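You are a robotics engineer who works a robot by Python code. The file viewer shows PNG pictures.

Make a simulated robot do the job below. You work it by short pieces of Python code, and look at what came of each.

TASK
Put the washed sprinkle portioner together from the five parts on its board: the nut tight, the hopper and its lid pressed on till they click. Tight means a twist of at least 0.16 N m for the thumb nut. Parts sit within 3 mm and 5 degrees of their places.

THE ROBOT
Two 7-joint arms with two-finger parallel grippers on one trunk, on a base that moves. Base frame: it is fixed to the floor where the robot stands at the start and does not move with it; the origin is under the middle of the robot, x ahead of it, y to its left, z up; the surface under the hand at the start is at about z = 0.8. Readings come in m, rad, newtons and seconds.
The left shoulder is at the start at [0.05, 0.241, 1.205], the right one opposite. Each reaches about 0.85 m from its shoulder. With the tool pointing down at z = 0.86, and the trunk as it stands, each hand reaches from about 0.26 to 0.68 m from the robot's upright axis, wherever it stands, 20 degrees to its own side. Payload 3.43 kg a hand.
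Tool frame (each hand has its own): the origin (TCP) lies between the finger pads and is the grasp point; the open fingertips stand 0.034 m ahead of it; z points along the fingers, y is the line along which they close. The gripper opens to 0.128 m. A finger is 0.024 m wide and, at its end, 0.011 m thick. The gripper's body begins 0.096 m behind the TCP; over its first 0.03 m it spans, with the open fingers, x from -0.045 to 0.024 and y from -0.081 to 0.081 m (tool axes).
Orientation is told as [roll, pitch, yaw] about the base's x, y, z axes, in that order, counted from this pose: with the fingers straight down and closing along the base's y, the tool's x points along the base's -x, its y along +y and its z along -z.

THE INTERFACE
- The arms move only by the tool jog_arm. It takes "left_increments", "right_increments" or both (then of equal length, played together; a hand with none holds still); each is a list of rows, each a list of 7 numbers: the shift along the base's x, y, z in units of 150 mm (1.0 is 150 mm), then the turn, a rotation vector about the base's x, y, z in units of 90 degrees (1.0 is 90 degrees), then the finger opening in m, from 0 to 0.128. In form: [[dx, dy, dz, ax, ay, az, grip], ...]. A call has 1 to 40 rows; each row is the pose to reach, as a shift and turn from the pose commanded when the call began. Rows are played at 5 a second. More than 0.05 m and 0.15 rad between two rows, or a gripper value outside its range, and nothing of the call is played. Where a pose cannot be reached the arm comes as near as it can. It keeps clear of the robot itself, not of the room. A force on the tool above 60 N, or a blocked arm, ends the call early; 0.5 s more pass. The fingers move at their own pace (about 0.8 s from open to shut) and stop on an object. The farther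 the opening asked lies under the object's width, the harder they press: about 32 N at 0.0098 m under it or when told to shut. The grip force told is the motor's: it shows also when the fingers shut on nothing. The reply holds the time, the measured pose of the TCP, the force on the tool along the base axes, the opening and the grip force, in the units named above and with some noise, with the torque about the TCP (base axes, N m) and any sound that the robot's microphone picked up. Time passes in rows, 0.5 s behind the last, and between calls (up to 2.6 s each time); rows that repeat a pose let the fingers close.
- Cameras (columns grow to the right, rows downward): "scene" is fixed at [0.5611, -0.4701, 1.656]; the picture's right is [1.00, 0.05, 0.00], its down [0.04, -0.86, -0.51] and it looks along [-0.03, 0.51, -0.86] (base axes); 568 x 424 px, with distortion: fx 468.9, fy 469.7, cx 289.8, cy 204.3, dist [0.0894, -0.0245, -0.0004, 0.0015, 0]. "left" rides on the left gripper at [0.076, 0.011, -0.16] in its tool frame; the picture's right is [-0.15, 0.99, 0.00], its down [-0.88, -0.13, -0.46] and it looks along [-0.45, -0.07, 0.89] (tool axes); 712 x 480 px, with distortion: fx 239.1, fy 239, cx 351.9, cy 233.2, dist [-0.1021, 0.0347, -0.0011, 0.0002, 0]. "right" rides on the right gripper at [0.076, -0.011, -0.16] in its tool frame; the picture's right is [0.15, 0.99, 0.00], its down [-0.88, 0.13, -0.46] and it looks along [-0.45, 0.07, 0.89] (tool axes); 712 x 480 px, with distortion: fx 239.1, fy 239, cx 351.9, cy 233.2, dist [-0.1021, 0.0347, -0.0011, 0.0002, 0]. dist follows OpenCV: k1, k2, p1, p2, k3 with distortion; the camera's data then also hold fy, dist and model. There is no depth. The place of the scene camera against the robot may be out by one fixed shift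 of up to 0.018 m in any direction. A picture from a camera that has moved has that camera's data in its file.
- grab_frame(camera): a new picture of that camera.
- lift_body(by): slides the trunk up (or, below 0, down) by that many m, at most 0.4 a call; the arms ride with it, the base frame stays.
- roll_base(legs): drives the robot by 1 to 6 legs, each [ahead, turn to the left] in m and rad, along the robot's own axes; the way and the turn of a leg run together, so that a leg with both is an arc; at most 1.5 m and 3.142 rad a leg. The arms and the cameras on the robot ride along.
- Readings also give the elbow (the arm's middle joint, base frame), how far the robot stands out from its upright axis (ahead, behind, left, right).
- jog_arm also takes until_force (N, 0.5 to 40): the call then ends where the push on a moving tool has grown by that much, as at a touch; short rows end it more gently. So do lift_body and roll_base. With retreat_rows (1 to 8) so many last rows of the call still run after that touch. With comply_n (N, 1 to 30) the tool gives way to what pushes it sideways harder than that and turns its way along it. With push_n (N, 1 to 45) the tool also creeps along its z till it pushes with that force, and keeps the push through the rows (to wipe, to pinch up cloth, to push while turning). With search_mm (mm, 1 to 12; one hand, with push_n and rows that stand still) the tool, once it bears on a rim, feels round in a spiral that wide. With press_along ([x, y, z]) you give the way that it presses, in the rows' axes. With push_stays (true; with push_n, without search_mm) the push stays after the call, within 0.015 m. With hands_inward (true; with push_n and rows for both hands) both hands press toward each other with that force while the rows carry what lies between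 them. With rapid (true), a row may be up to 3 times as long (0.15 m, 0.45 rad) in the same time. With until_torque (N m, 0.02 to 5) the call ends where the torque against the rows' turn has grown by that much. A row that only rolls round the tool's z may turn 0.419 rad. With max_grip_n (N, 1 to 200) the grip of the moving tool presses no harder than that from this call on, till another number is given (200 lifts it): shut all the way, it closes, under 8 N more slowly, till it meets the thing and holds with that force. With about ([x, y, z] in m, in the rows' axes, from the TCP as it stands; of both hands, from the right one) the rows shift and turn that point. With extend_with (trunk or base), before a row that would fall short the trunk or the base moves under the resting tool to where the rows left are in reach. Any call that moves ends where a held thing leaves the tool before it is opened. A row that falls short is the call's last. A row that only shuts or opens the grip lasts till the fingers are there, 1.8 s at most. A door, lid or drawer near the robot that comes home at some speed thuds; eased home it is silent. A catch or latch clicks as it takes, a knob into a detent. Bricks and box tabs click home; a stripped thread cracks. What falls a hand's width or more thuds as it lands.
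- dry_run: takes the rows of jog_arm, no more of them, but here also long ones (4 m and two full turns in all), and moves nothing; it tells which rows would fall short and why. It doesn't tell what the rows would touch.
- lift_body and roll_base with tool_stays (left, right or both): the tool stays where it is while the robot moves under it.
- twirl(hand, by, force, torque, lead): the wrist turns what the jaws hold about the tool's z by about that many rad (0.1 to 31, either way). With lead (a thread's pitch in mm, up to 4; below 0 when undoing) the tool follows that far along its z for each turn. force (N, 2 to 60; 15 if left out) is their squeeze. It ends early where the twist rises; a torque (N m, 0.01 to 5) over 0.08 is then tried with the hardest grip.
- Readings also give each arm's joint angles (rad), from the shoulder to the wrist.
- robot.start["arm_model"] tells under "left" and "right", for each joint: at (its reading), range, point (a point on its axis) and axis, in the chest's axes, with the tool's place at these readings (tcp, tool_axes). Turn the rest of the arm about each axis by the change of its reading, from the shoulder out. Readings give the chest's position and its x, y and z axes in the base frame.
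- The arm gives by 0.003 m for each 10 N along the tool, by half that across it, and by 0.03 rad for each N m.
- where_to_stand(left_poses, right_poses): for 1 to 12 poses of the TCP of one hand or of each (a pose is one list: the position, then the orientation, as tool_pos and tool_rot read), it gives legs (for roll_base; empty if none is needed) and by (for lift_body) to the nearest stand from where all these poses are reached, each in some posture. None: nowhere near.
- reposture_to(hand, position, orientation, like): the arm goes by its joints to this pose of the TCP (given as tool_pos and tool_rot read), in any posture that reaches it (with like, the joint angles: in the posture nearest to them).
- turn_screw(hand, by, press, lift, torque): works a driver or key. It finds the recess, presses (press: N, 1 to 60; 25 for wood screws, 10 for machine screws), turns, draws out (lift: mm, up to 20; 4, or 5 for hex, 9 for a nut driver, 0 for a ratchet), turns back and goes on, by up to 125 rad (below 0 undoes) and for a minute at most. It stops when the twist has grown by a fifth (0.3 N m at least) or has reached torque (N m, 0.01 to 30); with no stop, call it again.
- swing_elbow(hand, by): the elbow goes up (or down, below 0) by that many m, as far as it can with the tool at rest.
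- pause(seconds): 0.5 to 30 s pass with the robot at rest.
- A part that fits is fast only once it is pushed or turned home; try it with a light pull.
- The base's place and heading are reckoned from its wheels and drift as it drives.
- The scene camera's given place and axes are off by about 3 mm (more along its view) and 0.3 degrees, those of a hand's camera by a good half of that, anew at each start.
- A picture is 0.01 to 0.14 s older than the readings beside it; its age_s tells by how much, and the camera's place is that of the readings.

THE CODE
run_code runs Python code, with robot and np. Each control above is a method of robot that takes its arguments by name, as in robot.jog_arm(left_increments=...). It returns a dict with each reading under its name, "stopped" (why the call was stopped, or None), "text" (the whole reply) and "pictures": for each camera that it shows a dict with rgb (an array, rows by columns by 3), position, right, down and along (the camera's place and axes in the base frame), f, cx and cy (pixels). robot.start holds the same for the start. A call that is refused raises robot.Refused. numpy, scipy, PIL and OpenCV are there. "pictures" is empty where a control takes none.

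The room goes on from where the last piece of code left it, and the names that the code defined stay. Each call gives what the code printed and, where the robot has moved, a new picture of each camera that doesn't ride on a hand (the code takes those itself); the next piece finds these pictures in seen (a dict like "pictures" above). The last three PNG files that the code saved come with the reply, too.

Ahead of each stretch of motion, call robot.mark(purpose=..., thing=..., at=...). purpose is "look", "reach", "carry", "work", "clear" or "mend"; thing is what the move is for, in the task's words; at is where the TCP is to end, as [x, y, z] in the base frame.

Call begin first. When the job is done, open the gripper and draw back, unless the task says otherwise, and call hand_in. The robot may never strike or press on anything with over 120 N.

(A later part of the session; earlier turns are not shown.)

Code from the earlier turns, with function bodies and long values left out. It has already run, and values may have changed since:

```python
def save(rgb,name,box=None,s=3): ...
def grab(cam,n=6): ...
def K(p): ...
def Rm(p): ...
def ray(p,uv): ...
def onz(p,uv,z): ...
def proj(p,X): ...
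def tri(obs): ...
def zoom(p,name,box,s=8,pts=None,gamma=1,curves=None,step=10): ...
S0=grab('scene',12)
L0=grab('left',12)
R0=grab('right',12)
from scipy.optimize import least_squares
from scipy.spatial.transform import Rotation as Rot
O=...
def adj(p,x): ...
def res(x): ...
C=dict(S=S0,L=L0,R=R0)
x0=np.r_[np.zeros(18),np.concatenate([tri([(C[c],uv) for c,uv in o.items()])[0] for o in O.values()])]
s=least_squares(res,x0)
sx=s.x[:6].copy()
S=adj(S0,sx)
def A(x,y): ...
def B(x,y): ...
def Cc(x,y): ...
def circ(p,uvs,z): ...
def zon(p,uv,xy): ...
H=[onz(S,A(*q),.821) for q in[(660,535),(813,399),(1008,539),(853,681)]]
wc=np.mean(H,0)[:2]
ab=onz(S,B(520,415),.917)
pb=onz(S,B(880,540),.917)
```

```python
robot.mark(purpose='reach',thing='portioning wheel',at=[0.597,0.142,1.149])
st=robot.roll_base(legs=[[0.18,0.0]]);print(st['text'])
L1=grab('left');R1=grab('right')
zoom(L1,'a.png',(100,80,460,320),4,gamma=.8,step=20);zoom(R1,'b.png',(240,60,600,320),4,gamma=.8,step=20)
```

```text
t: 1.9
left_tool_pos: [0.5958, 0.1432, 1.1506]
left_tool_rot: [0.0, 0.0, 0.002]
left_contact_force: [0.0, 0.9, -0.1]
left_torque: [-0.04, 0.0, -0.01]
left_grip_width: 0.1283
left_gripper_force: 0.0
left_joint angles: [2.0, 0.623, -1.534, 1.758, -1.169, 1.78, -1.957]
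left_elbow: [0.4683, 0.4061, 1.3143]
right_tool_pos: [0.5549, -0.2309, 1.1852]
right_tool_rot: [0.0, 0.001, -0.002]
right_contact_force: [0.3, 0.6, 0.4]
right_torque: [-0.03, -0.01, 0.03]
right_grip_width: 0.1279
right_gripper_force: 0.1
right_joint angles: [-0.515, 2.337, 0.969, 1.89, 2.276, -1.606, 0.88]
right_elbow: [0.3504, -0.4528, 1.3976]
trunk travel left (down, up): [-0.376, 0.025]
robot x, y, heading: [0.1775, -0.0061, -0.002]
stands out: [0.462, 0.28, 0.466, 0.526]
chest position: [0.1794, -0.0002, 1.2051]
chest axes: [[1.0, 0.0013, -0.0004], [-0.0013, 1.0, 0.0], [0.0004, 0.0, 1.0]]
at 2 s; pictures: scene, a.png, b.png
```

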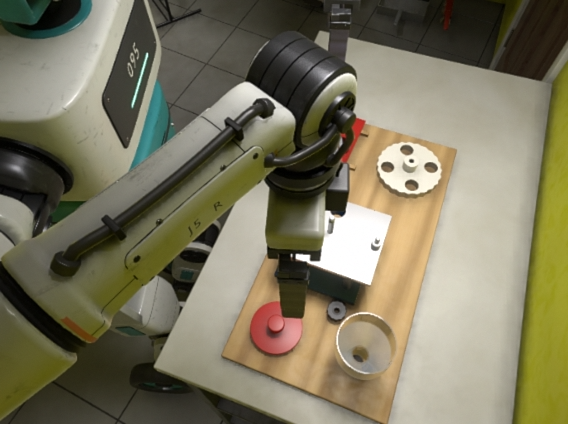

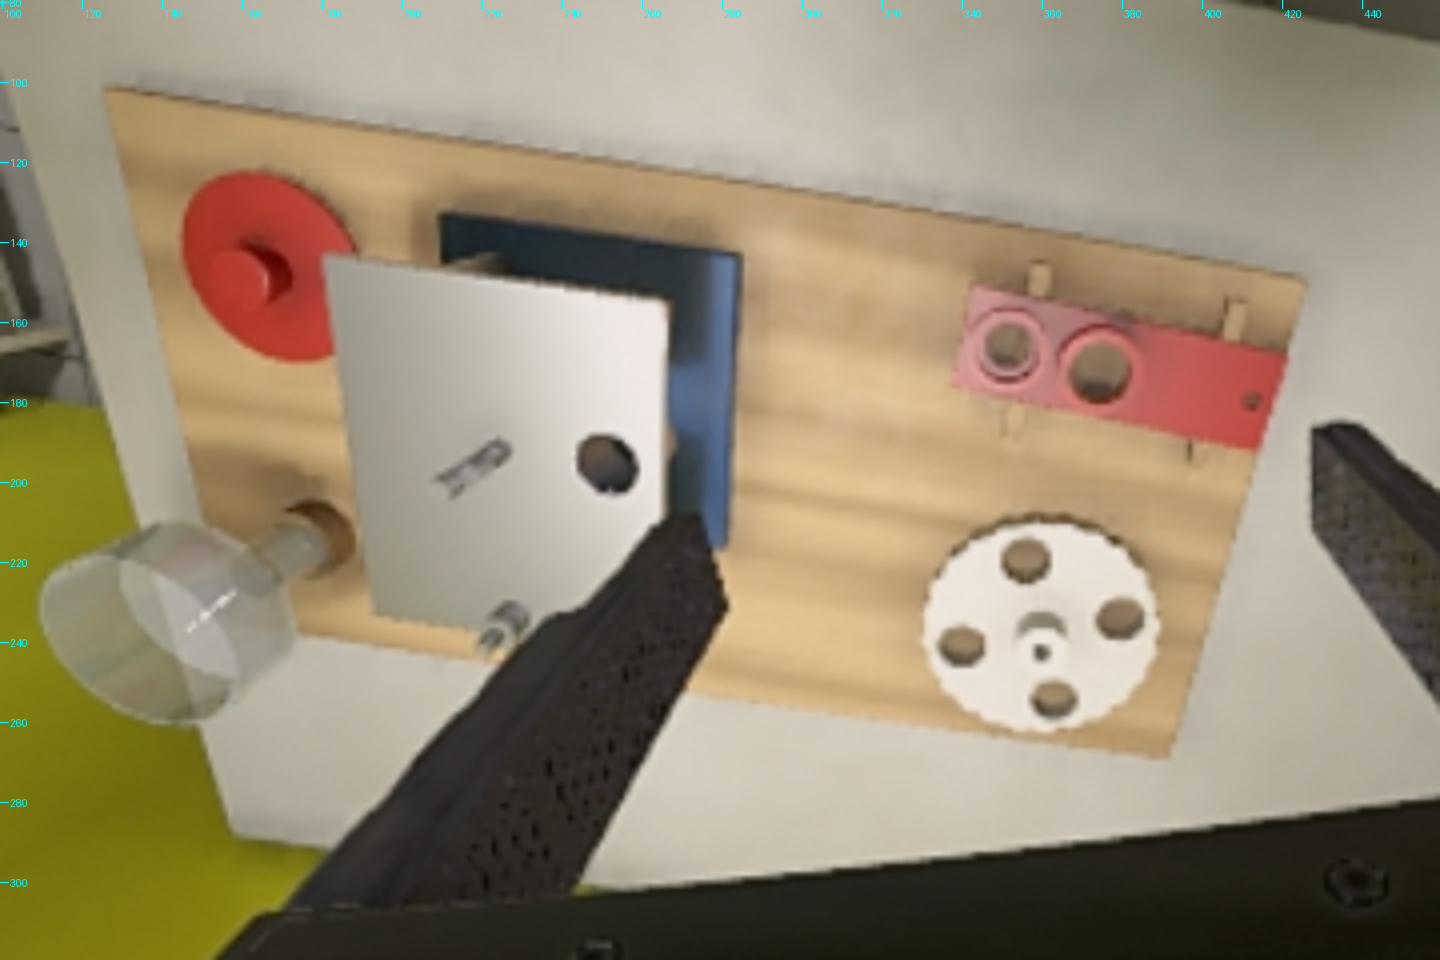

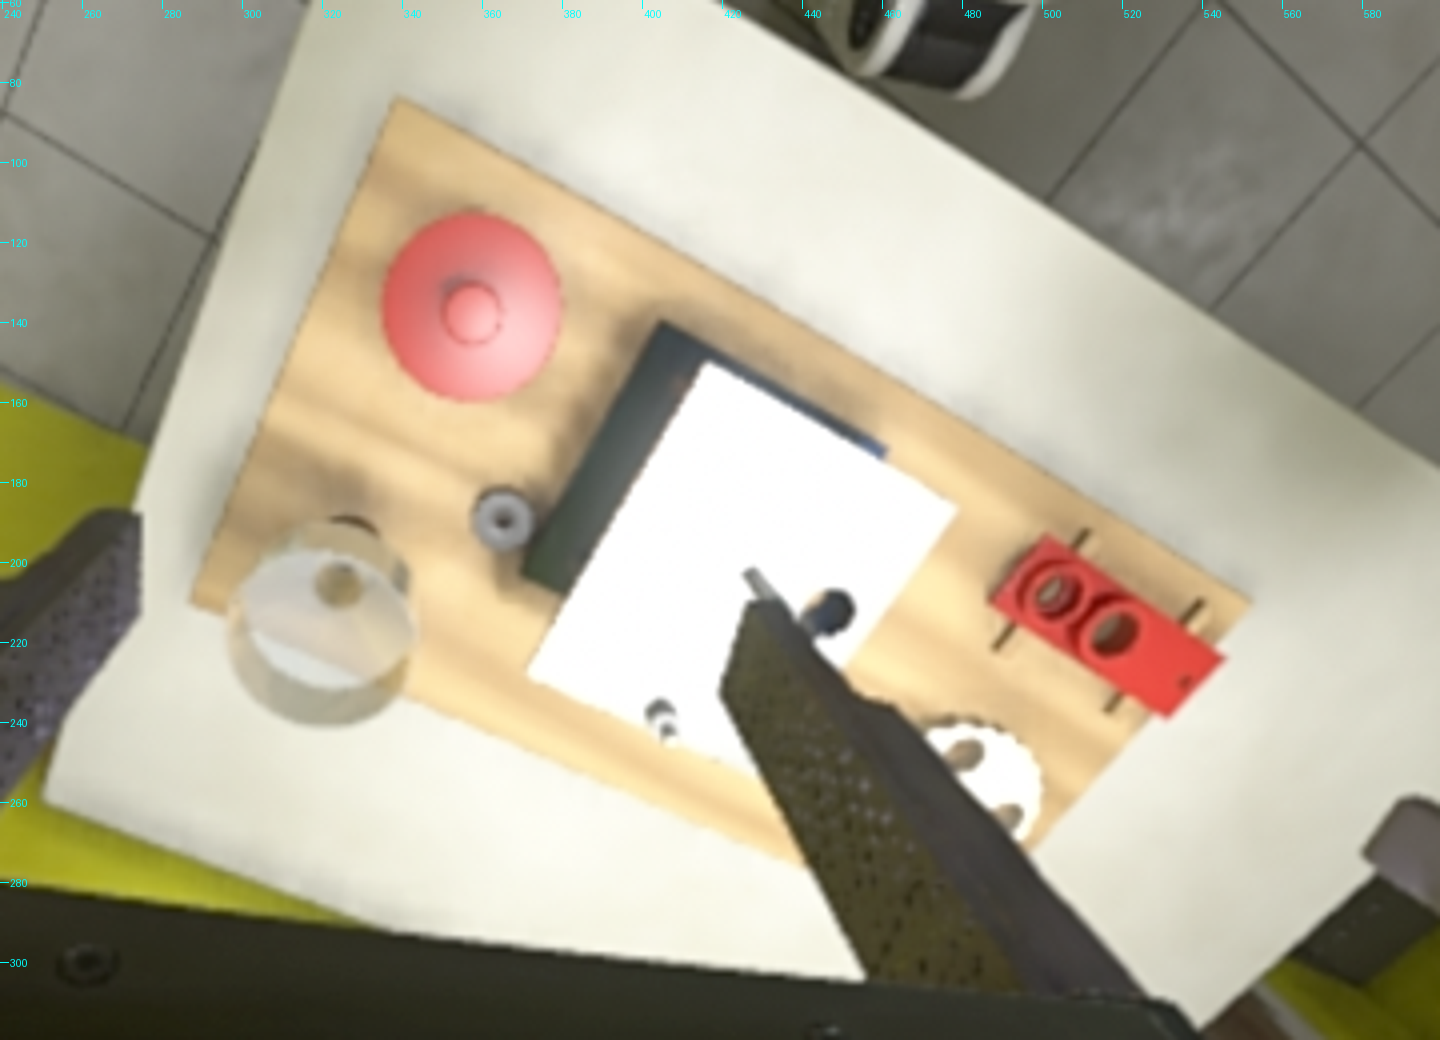

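```python
def Z(box,s): return lambda x,y:(box[0]+x/s-.5,box[1]+y/s-.5)
a=Z((100,80),4);b=Z((240,60),4)
V=dict(S=S0,L=L0,R=R0,L1=L1,R1=R1)
def add(view,f,**kw):
    for k,v in kw.items(): O.setdefault(k,{})[view]=f(*v)
add('L1',a,bc_r=(104,90),bc_l=(1309,277),bc_fl=(1169,758),knob=(239,279),phole=(607,463),axb=(499,449),pc_r=(323,254),pc_l=(667,300),pc_fr=(373,615),sh=(1251,401),mr=(1100,372),er=(1007,349),wh=(1025,560),hub=(1041,652),w2=(1120,619),w3=(1053,699),w4=(961,646),postb=(513,614),b1=(1289,353),b2=(1258,450),b3=(952,385),b4=(972,285))
add('R1',b,bc_r=(397,95),bc_l=(1254,602),knob=(472,315),nut=(503,521),axb=(751,575),pc_r=(707,361),pc_l=(958,509),pc_fr=(526,674),sh=(1185,682),mr=(1115,634),er=(1057,596),wh=(964,754),postb=(659,712),b1=(1227,658),b2=(1168,719),b3=(990,600),b4=(1047,534))
add('S',A,hub=(852,487),w2=(813,399),w3=(1008,539),w4=(853,681),bc_fl=(1216,397),b1=(318,111),b2=(487,165),b3=(278,598),b4=(106,538))
add('S',B,pc_fr=(846,842),postb=(880,540))
def adjc(p,x):  # correction in the camera's own axes
    R=Rm(p); return adj(p,np.r_[x[:3]@R,x[3:6]@R])
cal=dict(L=np.zeros(6),R=np.zeros(6))
def bundle(show=True):
    global S,P,VC
    vs=list(V); ks=[k for k in O if len(O[k])>1]; n=18+6*len(vs)
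    def cams(x):
        C={}
        for i,v in enumerate(vs):
            p=V[v]
            if v[0]=='L':p=adjc(p,x[0:6])
            if v[0]=='R':p=adjc(p,x[6:12])
            if v in('L','R'):p=adj(p,x[12:18])
            C[v]=adj(p,x[18+6*i:24+6*i])
        return C
    def res(x):
        C=cams(x);r=[];X=x[n:].reshape(-1,3)
        for v in vs:
            idx=[i for i,k in enumerate(ks) if v in O[k]]
            if idx: r+=list(((proj(C[v],X[idx])-np.array([O[ks[i]][v] for i in idx]))/.4).ravel())
        r+=list(x[:12]/np.tile([.002]*3+[.003]*3,2))+list(x[12:18]/[.004,.004,.0003,.0003,.0003,.004])
        for i,v in enumerate(vs): r+=list(x[18+6*i:24+6*i]/([.01]*3+[.005]*3 if v=='S' else [.0004]*3+[.001]*3))
        return np.array(r)
    x0=np.r_[np.zeros(n),np.concatenate([tri([(V[c],uv) for c,uv in O[k].items()])[0] for k in ks])]
    s=least_squares(res,x0,loss='soft_l1',f_scale=2);x=s.x
    VC=cams(x);S=VC['S'];P=dict(zip(ks,x[n:].reshape(-1,3)));cal['L']=x[:6];cal['R']=x[6:12]
    print(x[:24].reshape(4,6),s.cost)
    if show:
        for k in ks: print(k,P[k],round(max(np.linalg.norm(proj(VC[v],P[k])-uv) for v,uv in O[k].items()),1))
bundle()
for z in(.92,.93,.94,.95): print(z,circ(S,[Cc(808,440),Cc(1030,215),Cc(1297,490),Cc(1070,712)],z),circ(VC['L1'],[a(40,605),a(100,558),a(237,680),a(175,724)],z),circ(VC['R1'],[b(226,640),b(322,550),b(417,635),b(325,727)],z))
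zoom(L1,'a.png',(100,190,200,270),12,gamma=1)
```

```text
[[ 0.0001  0.0014  0.0002 -0.0016 -0.0008  0.0026]
 [ 0.     -0.0013 -0.0001 -0.0007  0.0004 -0.0016]
 [-0.      0.0001  0.0002 -0.     -0.      0.0046]
 [-0.0015  0.0047  0.0022 -0.0003 -0.0002  0.0069]] 24.596691884051957
bc_r [ 0.4278 -0.2765  0.8091] 0.5
bc_l [0.6089 0.2943 0.8085] 0.3
knob [ 0.5209 -0.2249  0.8453] 0.4
nut [ 0.6278 -0.1904  0.8276] 0.1
phole [ 0.6216 -0.0358  0.9203] 0.4
axb [ 0.6076 -0.0803  0.922 ] 0.4
axt [ 0.607  -0.0802  0.9728] 0.4
pc_r [ 0.5179 -0.1247  0.9191] 0.6
pc_l [0.5606 0.0096 0.9182] 0.9
sh [0.6627 0.2583 0.8267] 0.3
mr [0.634  0.1819 0.8425] 0.1
er [0.6178 0.1384 0.8386] 0.4
wh [0.7338 0.1314 0.8287] 0.3
tc_r [ 0.3124 -0.2995  0.7988] 0.7
tc_l [0.579  0.5921 0.7958] 0.0
bc_fl [0.8936 0.2022 0.8082] 0.1
pc_fr [ 0.6756 -0.1752  0.9205] 0.2
hub [0.7795 0.1333 0.8521] 0.0
w2 [0.7772 0.1792 0.8296] 0.1
w3 [0.8254 0.1352 0.8292] 0.1
w4 [0.7815 0.0874 0.8295] 0.0
postb [ 0.6855 -0.1055  0.9207] 0.6
b1 [0.6422 0.2789 0.8256] 0.4
b2 [0.6904 0.2613 0.8257] 0.2
b3 [0.6324 0.108  0.825 ] 0.7
b4 [0.5862 0.1259 0.8242] 0.2
0.92 (array([ 0.6659, -0.2674]), np.float64(0.0937)) (array([ 0.6734, -0.3059]), np.float64(0.0953)) (array([ 0.6737, -0.2766]), np.float64(0.0938))
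0.93 (array([ 0.6645, -0.27  ]), np.float64(0.0924)) (array([ 0.6695, -0.294 ]), np.float64(0.0928)) (array([ 0.6691, -0.2758]), np.float64(0.0915))
0.94 (array([ 0.663 , -0.2727]), np.float64(0.0912)) (array([ 0.6656, -0.2822]), np.float64(0.0904)) (array([ 0.6645, -0.2751]), np.float64(0.0893))
0.95 (array([ 0.6616, -0.2754]), np.float64(0.0899)) (array([ 0.6617, -0.2704]), np.float64(0.0879)) (array([ 0.6599, -0.2743]), np.float64(0.0871))
at 2 s; pictures: a.png
```

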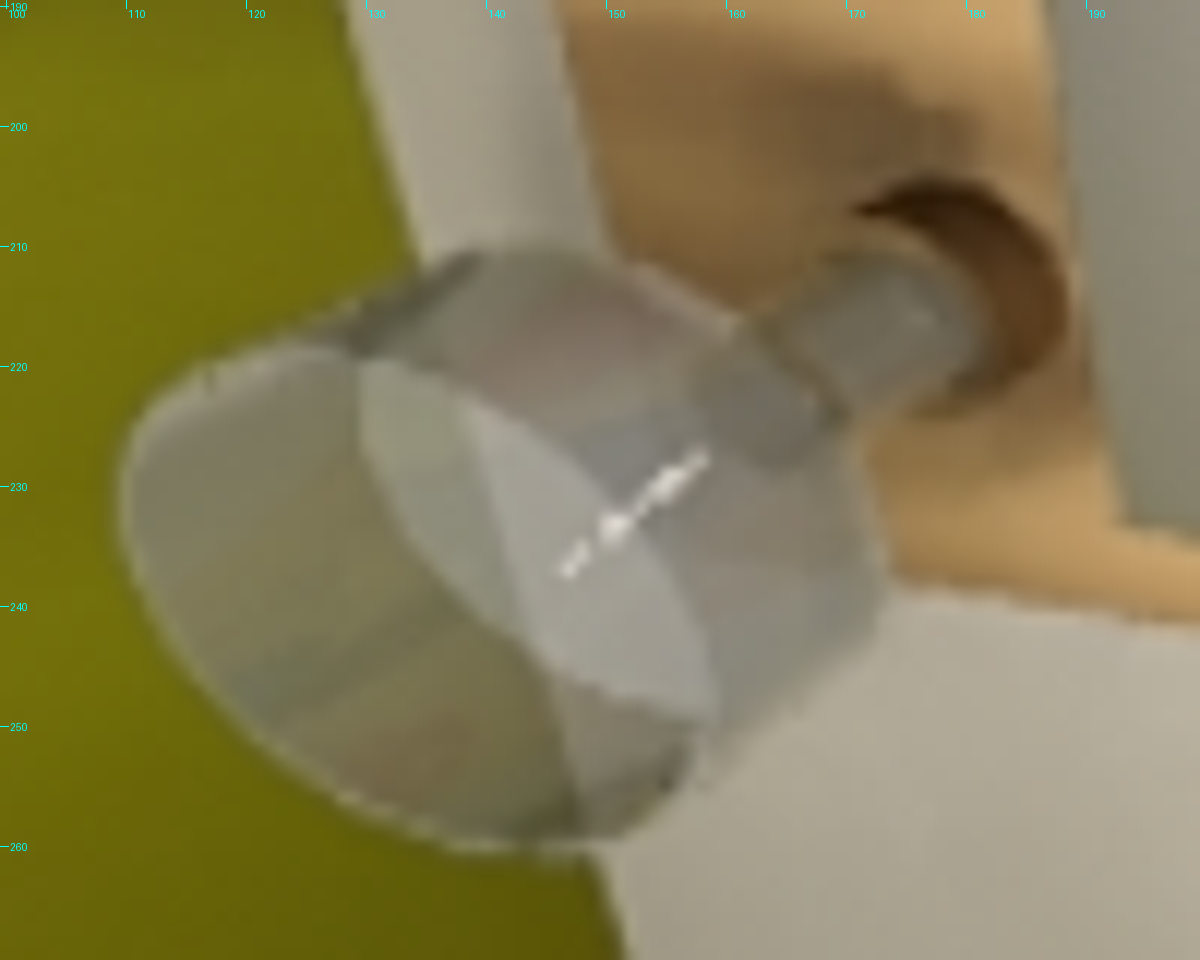

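```python
R00=Rot.from_matrix(np.diag([-1.,1,-1]))
def RY(yaw,pitch=0,roll=0): return Rot.from_euler('xyz',[roll,pitch,yaw],degrees=True)
cmd={h:dict(p=np.array(st[h+'_tool_pos']),R=Rot.from_euler('xyz',st[h+'_tool_rot']),g=.128) for h in('left','right')}
def curve(pts,rad=.04):
    pts=[np.array(p,float) for p in pts];out=[pts[0]]
    for i in range(1,len(pts)-1):
        a,b,c=pts[i-1:i+2];la=np.linalg.norm(b-a);lc=np.linalg.norm(c-b)
        p0=b+(a-b)/la*min(rad,la*.5);p2=b+(c-b)/lc*min(rad,lc*.5)
        for t in np.linspace(0,1,12): out.append((1-t)**2*p0+2*t*(1-t)*b+t*t*p2)
    out.append(pts[-1]);out=np.array(out);s=np.r_[0,np.cumsum(np.linalg.norm(np.diff(out,axis=0),axis=1)+1e-9)]
    return out,s
def plan(spec,v=.04,w=.13,nmin=2):
    for n in range(nmin,41):
        rows={};ok=True;t=np.arange(1,n+1)/n;e=.35*t+.65*(3*t*t-2*t**3)
        for h,m in spec.items():
            c=cmd[h];pts,s=curve([c['p']]+list(m.get('via',[]))+[m.get('p',c['p'])],m.get('rad',.04))
            pos=np.c_[[np.interp(e*s[-1],s,pts[:,k]) for k in range(3)]].T-c['p']
            r0,r1=m.get('rs',(0,1));er=np.clip((e-r0)/(r1-r0),0,1)
            rv=er[:,None]*(m.get('R',c['R'])*c['R'].inv()).as_rotvec()
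            g0,g1=m.get('gs',(0,.8));g=c['g']+(m.get('g',c['g'])-c['g'])*np.clip((e-g0)/(g1-g0),0,1)
            if np.linalg.norm(np.diff(np.r_[[[0,0,0]],pos],axis=0),axis=1).max()>v or np.linalg.norm(np.diff(np.r_[[[0,0,0]],rv],axis=0),axis=1).max()>w: ok=False
            rows[h+'_increments']=np.c_[pos/.15,rv/(np.pi/2),g].tolist()
        if ok: return rows
    raise Exception('too long')
def rep(r,hs=('left','right')):
    print('t',r['t'],'stopped',r['stopped'])
    for h in hs: print(h,r[h+'_tool_pos'],np.round(np.degrees(r[h+'_tool_rot']),1),'F',r[h+'_contact_force'],'T',r[h+'_torque'],'g',r[h+'_grip_width'],r[h+'_gripper_force'],'q',r[h+'_joint angles'])
    for l in r['text'].split('\n'):
        if not l.startswith(('t:','left_tool','right_tool','left_contact_force:','right_contact_force:','left_torque:','right_torque:','left_grip','right_grip','left_joint','right_joint','left_elbow','right_elbow','trunk','robot x','stands','chest axes')): print('  ',l)
def move(left=None,right=None,v=.04,w=.13,nmin=2,dry=False,**kw):
    global st
    spec={h:m for h,m in(('left',left),('right',right)) if m is not None}
    rows=plan(spec,v,w,nmin)
    if dry: print(len(list(rows.values())[0]),robot.dry_run(**rows)['text']);return
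    st=robot.jog_arm(**rows,**kw)
    for h,m in spec.items():
        for k in'pRg':
            if k in m: cmd[h][k]=np.array(m[k],float) if k=='p' else m[k]
        if st['stopped']: cmd[h]['p']=np.array(st[h+'_tool_pos'])
    rep(st,spec);return st
mL=dict(p=[.7795,.1333,.94],R=RY(40),g=.06,via=[[.77,.134,1.02]]);mR=dict(p=[.6278,-.1904,1.0],R=RY(80),g=.054,via=[[.624,-.192,1.07]])
move(mL,mR,dry=True)
move(dict(p=[.7795,.1333,.865],R=RY(40)),dict(p=[.6278,-.1904,.845],R=RY(80)),dry=True)
S1=grab('scene');zoom(S1,'a.png',(240,160,380,330),6,gamma=.6)
print([robot.grab_frame(camera='left')['pictures']['left']['position'] for i in range(3)])
```

```text
15 every row is in reach
15 right hand would fall short: row 13, 14, 15 (row 13: joint 1, 2 at its end (1 is at the shoulder); short by 0.016 m and 0.07 rad; another posture of the arm reaches the last pose; with extend_with the robot looks for a place from which the rows are in reach)
[array([0.5204, 0.1539, 1.3083]), array([0.5204, 0.1539, 1.3083]), array([0.5204, 0.1539, 1.3083])]
at 2 s; pictures: scene, a.png
```

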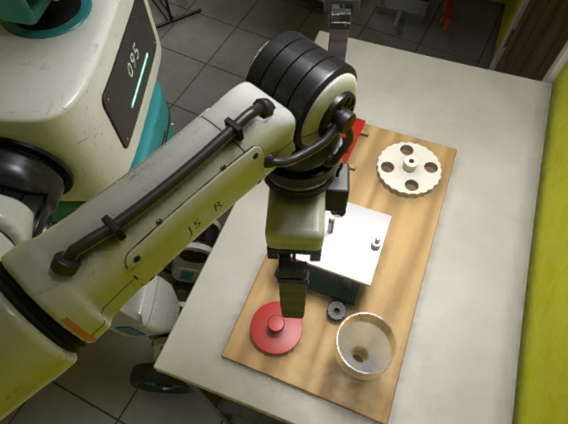

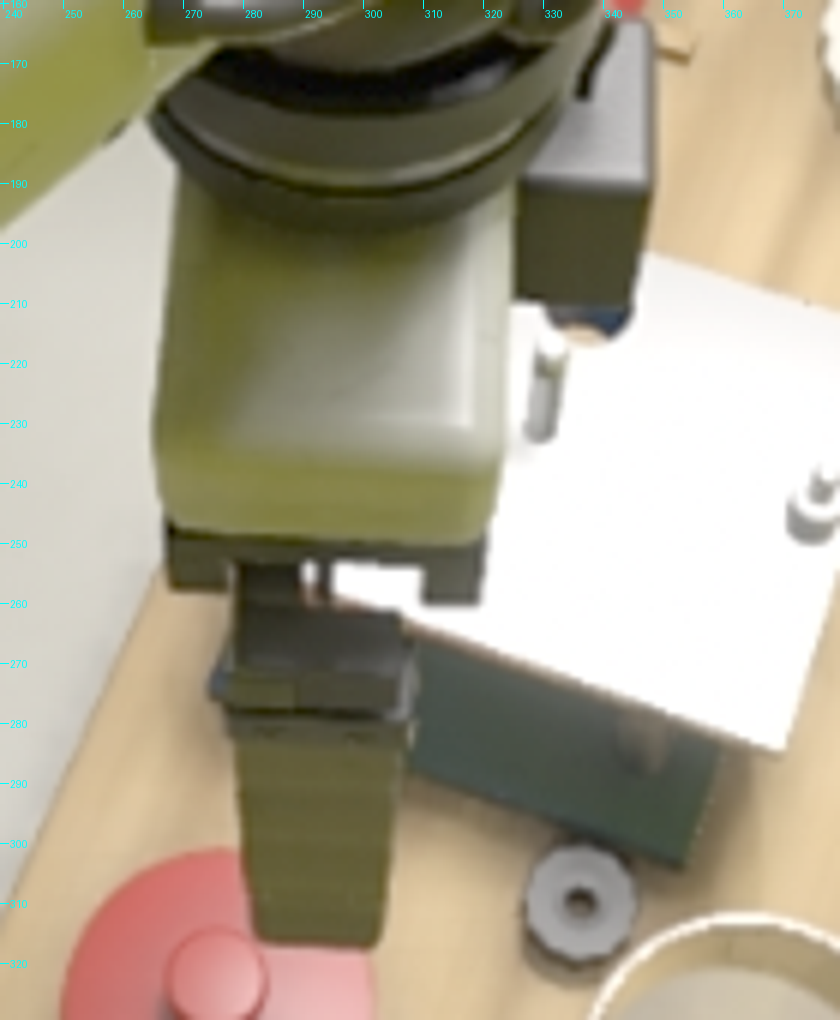

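```python
AM=robot.start['arm_model']
def fk(h,q):
    m=AM[h];R=np.eye(3);t=np.zeros(3);pts=[]
    for i in range(7):
        p=np.array(m['point'][i]);ax=np.array(m['axis'][i]);ax=ax/np.linalg.norm(ax);pts.append(R@p+t)
        Ri=Rot.from_rotvec(ax*(q[i]-m['at'][i])).as_matrix();t=R@(p-Ri@p)+t;R=R@Ri
    c=np.array(st['chest position'])
    return R@np.array(m['tcp'])+t+c,R@np.array(m['tool_axes']).T,np.array(pts)+c
def iks(h,p,R,n=40,seed=0):
    rg=np.array(AM[h]['range']);rs=np.random.RandomState(seed);out=[];Rt=(R*R00).as_matrix()
    for i in range(n):
        def f(q):
            a,b,_=fk(h,q);return np.r_[a-p,.3*Rot.from_matrix(b@Rt.T).as_rotvec()]
        s=least_squares(f,rs.uniform(rg[:,0],rg[:,1]),bounds=(rg[:,0],rg[:,1]),max_nfev=60)
        if s.cost<1e-8: out.append(s.x)
    return out
print(fk('right',st['right_joint angles'])[0])
for q in sorted(iks('right',np.array([.6278,-.1904,.845]),RY(80),60),key=lambda q:q[0]): print(np.round(q,2),fk('right',q)[2][3])
```

```text
[ 0.5541 -0.2324  1.185 ]
[ 0.58  0.41 -0.59  1.76  0.69 -1.99 -0.72] [ 0.4013 -0.356   0.9732]
[ 0.59  0.43 -0.61  1.76  0.71 -1.98 -0.7 ] [ 0.4027 -0.3603  0.9764]
[ 0.62  0.46 -0.65  1.76 -2.38  1.95  2.47] [ 0.4061 -0.3689  0.9838]
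[ 0.62  0.47 -0.66  1.76  0.77 -1.94 -0.67] [ 0.4067 -0.3701  0.985 ]
[ 0.72  0.56 -0.82  1.76  0.9  -1.85 -0.57] [ 0.4177 -0.3937  1.0106]
[ 0.88  0.66 -1.04  1.76 -2.09  1.71  2.66] [ 0.4325 -0.4168  1.0488]
[ 0.92  0.67 -1.11  1.76  1.09 -1.68 -0.46] [ 0.4362 -0.4211  1.0587]
[ 0.92  0.68 -1.11  1.76 -2.05  1.67  2.68] [ 0.4366 -0.4216  1.0599]
[ 0.97  0.69 -1.18  1.76  1.13 -1.64 -0.44] [ 0.4403 -0.4252  1.0702]
[ 1.21  0.74 -1.5   1.76  1.28 -1.46 -0.37] [ 0.4574 -0.4349  1.1211]
[ 1.44  0.72 -1.79  1.76  1.41 -1.29 -0.33] [ 0.4717 -0.4322  1.1681]
[ 1.47  0.72 -1.83  1.76  1.43 -1.26 -0.33] [ 0.4737 -0.4309  1.1749]
[ 1.63  0.67 -2.05  1.76  1.53 -1.13 -0.31] [ 0.4833 -0.4203  1.2101]
[ 1.76  0.6  -2.23  1.76  1.64 -1.   -0.32] [ 0.4912 -0.4044  1.2421]
[ 1.82  0.56 -2.33  1.76 -1.44  0.93  2.82] [ 0.495  -0.3933  1.2589]
[ 1.89  0.49 -2.44  1.76 -1.36  0.84  2.8 ] [ 0.499  -0.377   1.2786]
at 2 s; pictures: none, as the robot has not moved
```

```python
q0=np.array(st['right_joint angles'])
sol=[q for q in sorted(iks('right',np.array([.6278,-.1904,1.07]),RY(80),80),key=lambda q:q[0]) if q[5]<0 and q[1]<1.5]
for q in sol:
    path=np.array([fk('right',q0+(q-q0)*t)[0] for t in np.linspace(0,1,21)])
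    print(np.round(q,2),fk('right',q)[2][3],'len',round(np.linalg.norm(np.diff(path,axis=0),axis=1).sum(),3),path.min(0),path.max(0))
```

```text
[ 1.44  0.68 -1.07  1.78  1.56 -2.   -0.32] [ 0.4812 -0.4218  1.1821] len 0.527 [ 0.5347 -0.4272  1.046 ] [ 0.6278 -0.1904  1.1959]
[ 1.45  0.68 -1.09  1.78  1.56 -1.99 -0.32] [ 0.4807 -0.4227  1.1844] len 0.526 [ 0.5349 -0.4268  1.0464] [ 0.6278 -0.1904  1.1959]
[ 1.45  0.68 -1.09  1.78  1.56 -1.99 -0.32] [ 0.4806 -0.4229  1.1848] len 0.525 [ 0.535  -0.4267  1.0465] [ 0.6278 -0.1904  1.1959]
[ 1.46  0.69 -1.1   1.78  1.57 -1.98 -0.32] [ 0.4801 -0.4239  1.1873] len 0.524 [ 0.5352 -0.4262  1.0469] [ 0.6278 -0.1904  1.1959]
[ 1.48  0.69 -1.12  1.78  1.58 -1.97 -0.32] [ 0.4795 -0.425   1.1904] len 0.522 [ 0.5354 -0.4256  1.0475] [ 0.6278 -0.1904  1.1959]
[ 1.53  0.71 -1.2   1.78  1.62 -1.92 -0.32] [ 0.4767 -0.4293  1.2034] len 0.514 [ 0.5365 -0.423   1.0497] [ 0.6278 -0.1904  1.196 ]
[ 1.54  0.71 -1.2   1.78  1.62 -1.91 -0.32] [ 0.4766 -0.4294  1.2039] len 0.514 [ 0.5365 -0.4229  1.0498] [ 0.6278 -0.1904  1.196 ]
[ 1.54  0.71 -1.21  1.78  1.62 -1.91 -0.32] [ 0.4764 -0.4297  1.2048] len 0.514 [ 0.5366 -0.4227  1.05  ] [ 0.6278 -0.1904  1.196 ]
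[ 1.54  0.71 -1.21  1.78  1.62 -1.91 -0.32] [ 0.4763 -0.4298  1.2053] len 0.513 [ 0.5366 -0.4226  1.05  ] [ 0.6278 -0.1904  1.196 ]
[ 1.64  0.74 -1.35  1.78  1.69 -1.83 -0.33] [ 0.4713 -0.4349  1.2276] len 0.501 [ 0.5384 -0.4182  1.0535] [ 0.6278 -0.1904  1.1961]
[ 1.86  0.75 -1.63  1.78  1.81 -1.66 -0.36] [ 0.4601 -0.4378  1.2733] len 0.479 [ 0.5423 -0.4097  1.0597] [ 0.6278 -0.1904  1.1963]
[ 1.88  0.75 -1.65  1.78  1.82 -1.65 -0.36] [ 0.4591 -0.4376  1.2772] len 0.478 [ 0.5426 -0.409   1.0601] [ 0.6278 -0.1904  1.1963]
[ 2.02  0.73 -1.83  1.78  1.9  -1.55 -0.39] [ 0.4512 -0.4337  1.3065] len 0.472 [ 0.5444 -0.403   1.0627] [ 0.6278 -0.1853  1.1963]
[ 2.06  0.72 -1.88  1.78  1.93 -1.52 -0.4 ] [ 0.449  -0.432   1.3141] len 0.472 [ 0.5449 -0.4011  1.063 ] [ 0.6278 -0.1833  1.1962]
at 2 s; pictures: none, as the robot has not moved
```

```python
robot.mark(purpose='reach',thing='thumb nut',at=[.6278,-.1904,1.06])
st=robot.reposture_to(hand='right',position=[.6278,-.1904,1.06],orientation=[0,0,np.radians(80)],like=[1.84,.75,-1.65,1.78,1.8,-1.63,-.36]);rep(st)
cmd['right'].update(p=np.array([.6278,-.1904,1.06]),R=RY(80))
R2=grab('right')
zoom(R2,'a.png',(200,60,560,320),4,gamma=.9,step=20)
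```

```text
t 6.8 stopped None
left [0.596, 0.1432, 1.1507] [ 0.1 -0.1  0.1] F [0.0, -0.6, -0.7] T [-0.01, -0.03, -0.01] g 0.1283 0.1 q [1.997, 0.623, -1.534, 1.759, -1.171, 1.78, -1.957]
right [0.6285, -0.1896, 1.0597] [-0.1  0.  79.8] F [0.7, -0.4, 0.1] T [0.0, 0.0, -0.02] g 0.1279 0.1 q [1.794, 0.757, -1.574, 1.798, 1.765, -1.681, -0.34]
   chest position: [0.1805, -0.0013, 1.206]
at 7 s; pictures: scene, a.png
```

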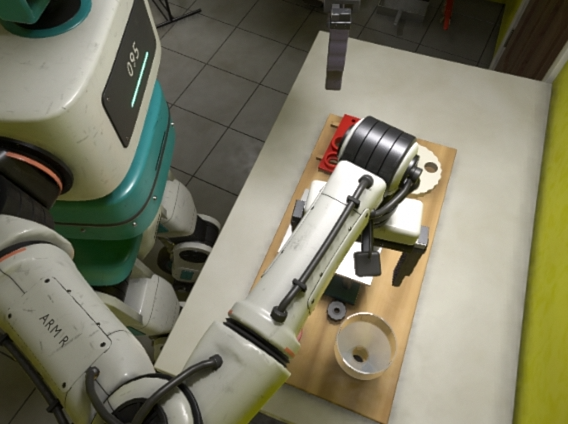

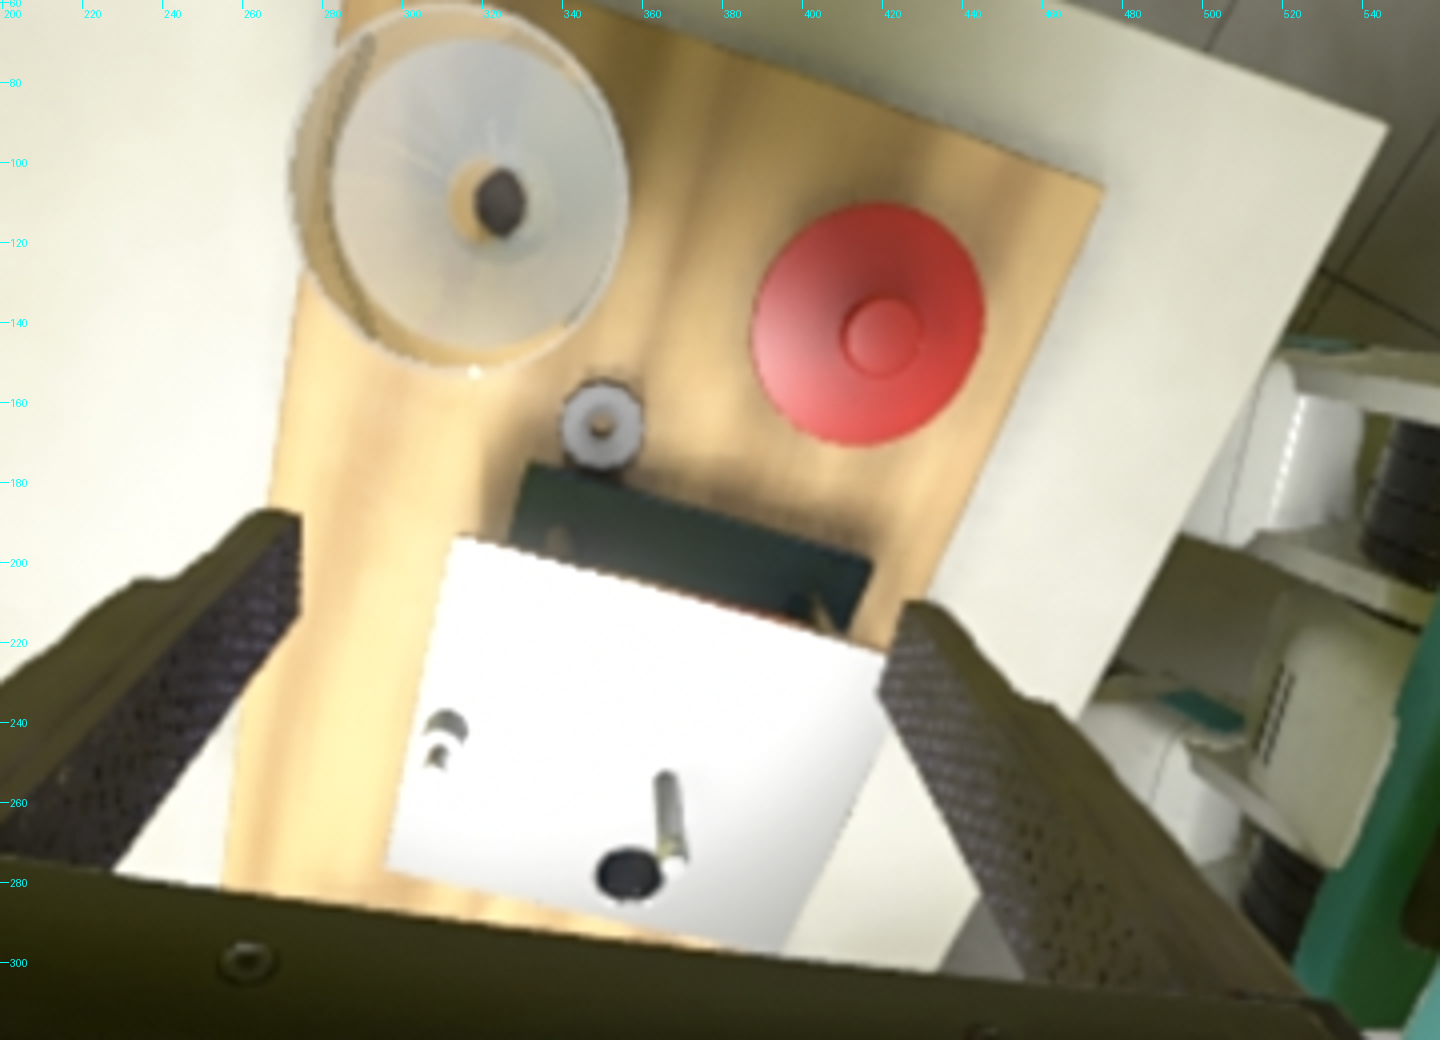

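```python
V['R2']=R2;b=Z((200,60),4)
add('R2',b,bc_r=(1105,186),knob=(884,338),nut=(602,425),phole=(629,874),axb=(666,779),axt=(674,865),pc_fr=(455,535),postb=(447,727),tc_r=(1389,126))
O['pc_fl']={'S':B(1017,291),'R2':b(384,866)}
bundle()
for z in(.94,.9465,.95): print(z,circ(S,[Cc(808,440),Cc(1030,215),Cc(1297,490),Cc(1070,712)],z),circ(VC['R2'],[b(288,180),b(460,0),b(630,190),b(460,378)],z))
print(onz(VC['R2'],b(528,461),.82),onz(VC['R2'],b(875,562),.82))
print(circ(VC['R2'],[b(560,425),b(602,381),b(644,425),b(602,469)],P['nut'][2]))
```

```text
[[ 0.0017  0.0028  0.0006 -0.002  -0.0001  0.002 ]
 [ 0.0018 -0.0001  0.0006 -0.0027 -0.     -0.0024]
 [ 0.     -0.      0.0001 -0.      0.      0.0045]
 [ 0.0008  0.0065  0.0024 -0.0004 -0.0002  0.0072]] 30.0647472793267
bc_r [ 0.4302 -0.2751  0.8091] 0.5
bc_l [0.611  0.296  0.8085] 0.4
knob [ 0.5233 -0.2231  0.8456] 0.4
nut [ 0.6303 -0.1886  0.8277] 0.1
phole [ 0.6239 -0.0344  0.9203] 0.4
axb [ 0.6097 -0.0788  0.922 ] 0.5
axt [ 0.6095 -0.0782  0.9722] 0.4
pc_r [ 0.52   -0.123   0.9193] 0.6
pc_l [0.5627 0.0112 0.9185] 0.8
sh [0.6648 0.2601 0.8268] 0.2
mr [0.636  0.1836 0.8426] 0.1
er [0.6199 0.14   0.8388] 0.4
wh [0.7359 0.1332 0.8289] 0.3
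tc_r [ 0.3146 -0.2977  0.8   ] 0.7
tc_l [0.581  0.5946 0.7953] 0.0
bc_fl [0.8958 0.2041 0.8082] 0.1
pc_fr [ 0.6778 -0.1735  0.9208] 0.1
hub [0.7816 0.135  0.8522] 0.0
w2 [0.7794 0.181  0.8297] 0.1
w3 [0.8275 0.137  0.8294] 0.1
w4 [0.7837 0.0892 0.8297] 0.0
postb [ 0.6875 -0.1035  0.9216] 0.6
b1 [0.6443 0.2807 0.8256] 0.4
b2 [0.6925 0.2631 0.8257] 0.2
b3 [0.6346 0.1096 0.8252] 0.7
b4 [0.5883 0.1275 0.8244] 0.2
pc_fl [ 0.7206 -0.0385  0.9173] 0.1
0.94 (array([ 0.6653, -0.2709]), np.float64(0.0912)) (array([ 0.6648, -0.2718]), np.float64(0.0916))
0.9465 (array([ 0.6644, -0.2727]), np.float64(0.0904)) (array([ 0.6639, -0.2717]), np.float64(0.0895))
0.95 (array([ 0.6639, -0.2736]), np.float64(0.0899)) (array([ 0.6634, -0.2716]), np.float64(0.0883))
[ 0.662  -0.1731  0.82  ] [ 0.5121 -0.1247  0.82  ]
(array([ 0.6305, -0.1884]), np.float64(0.0347))
at 7 s; pictures: none, as the robot has not moved
```

```python
robot.mark(purpose='reach',thing='portioning wheel and thumb nut',at=[.7816,.135,.915])
move(dict(p=[.7816,.135,.915],R=RY(40),g=.055,via=[[.778,.135,.99]],rad=.08),dict(p=[.6303,-.1886,.90],R=RY(80),g=.052,gs=(0,.5)))
L2=grab('left');R3=grab('right')
zoom(L2,'a.png',(260,120,450,300),6,gamma=1.2,step=20);zoom(R3,'b.png',(200,40,560,320),4,gamma=.8,step=20)
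```

```text
t 9.4 stopped None
left [0.7823, 0.1344, 0.913] [ 0.1 -0.3 40.3] F [0.0, 0.7, 0.6] T [-0.01, 0.0, 0.0] g 0.0562 0.1 q [1.552, 0.248, -1.759, 0.911, -1.47, 1.408, -1.785]
right [0.6314, -0.188, 0.9008] [ 0.1  0.2 79.8] F [-1.0, 0.5, 0.1] T [-0.03, -0.03, 0.01] g 0.0522 0.0 q [1.527, 0.745, -1.737, 1.801, 1.494, -1.393, -0.326]
   left joints allow a turn about the tool's z of: [1.222, -4.887]
   right joints allow a turn about the tool's z of: [3.316, -2.618]
   chest position: [0.1805, -0.0013, 1.2057]
at 10 s; pictures: scene, a.png, b.png
```

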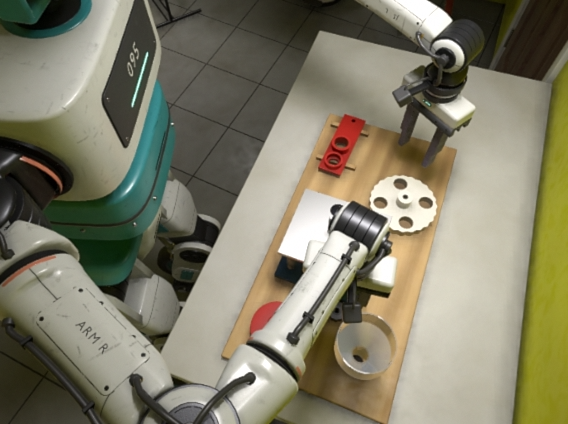

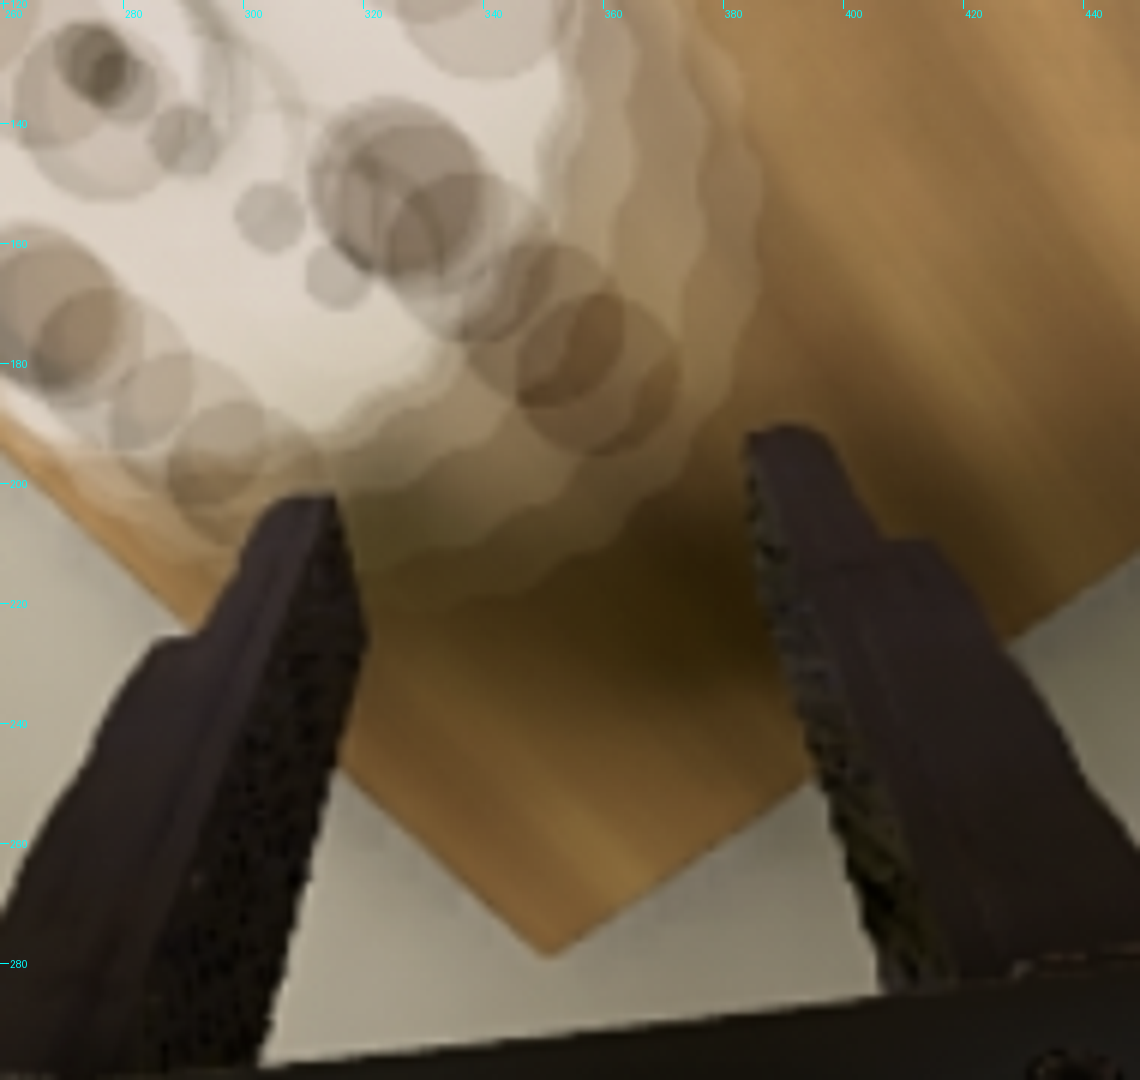

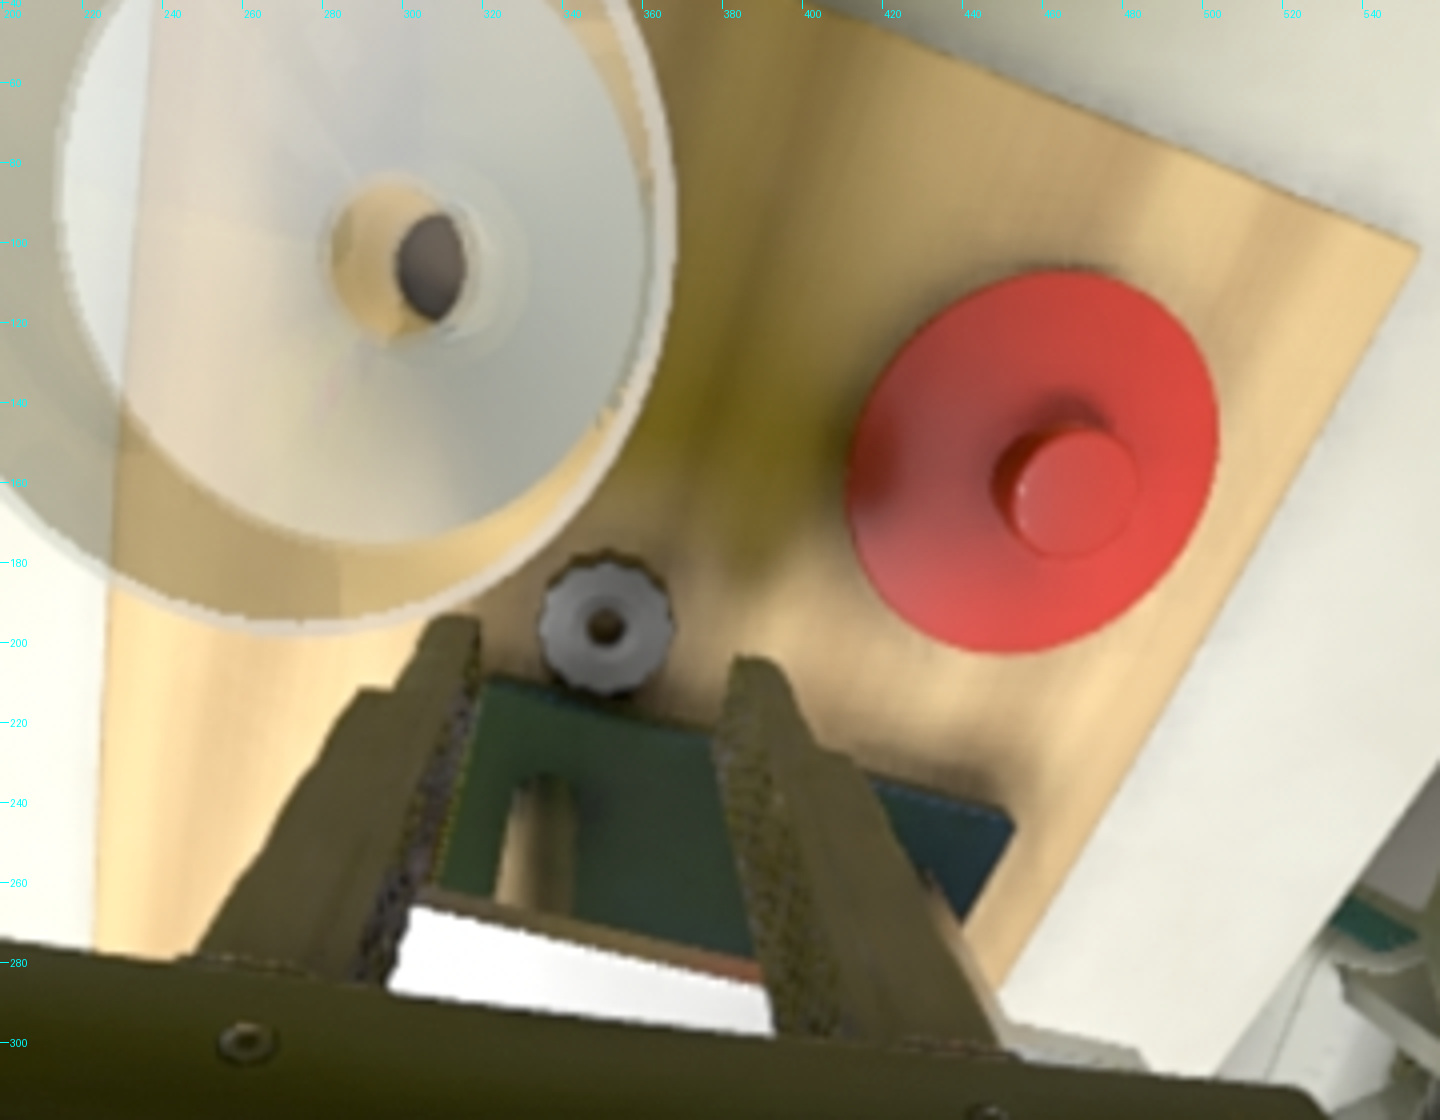

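```python
f1=robot.grab_frame(camera='left');print(f1['text'])
L2=grab('left');S2=grab('scene');f2=robot.grab_frame(camera='left');print(f2['text'])
print(np.abs(f1['pictures']['left']['rgb'].astype(float)-f2['pictures']['left']['rgb']).mean())
zoom(L2,'a.png',(160,20,460,300),4,gamma=1,step=20);zoom(S2,'b.png',(305,60,485,250),6)
```

```text
taken
taken
1.0254281757178527
at 10 s; pictures: a.png, b.png
```

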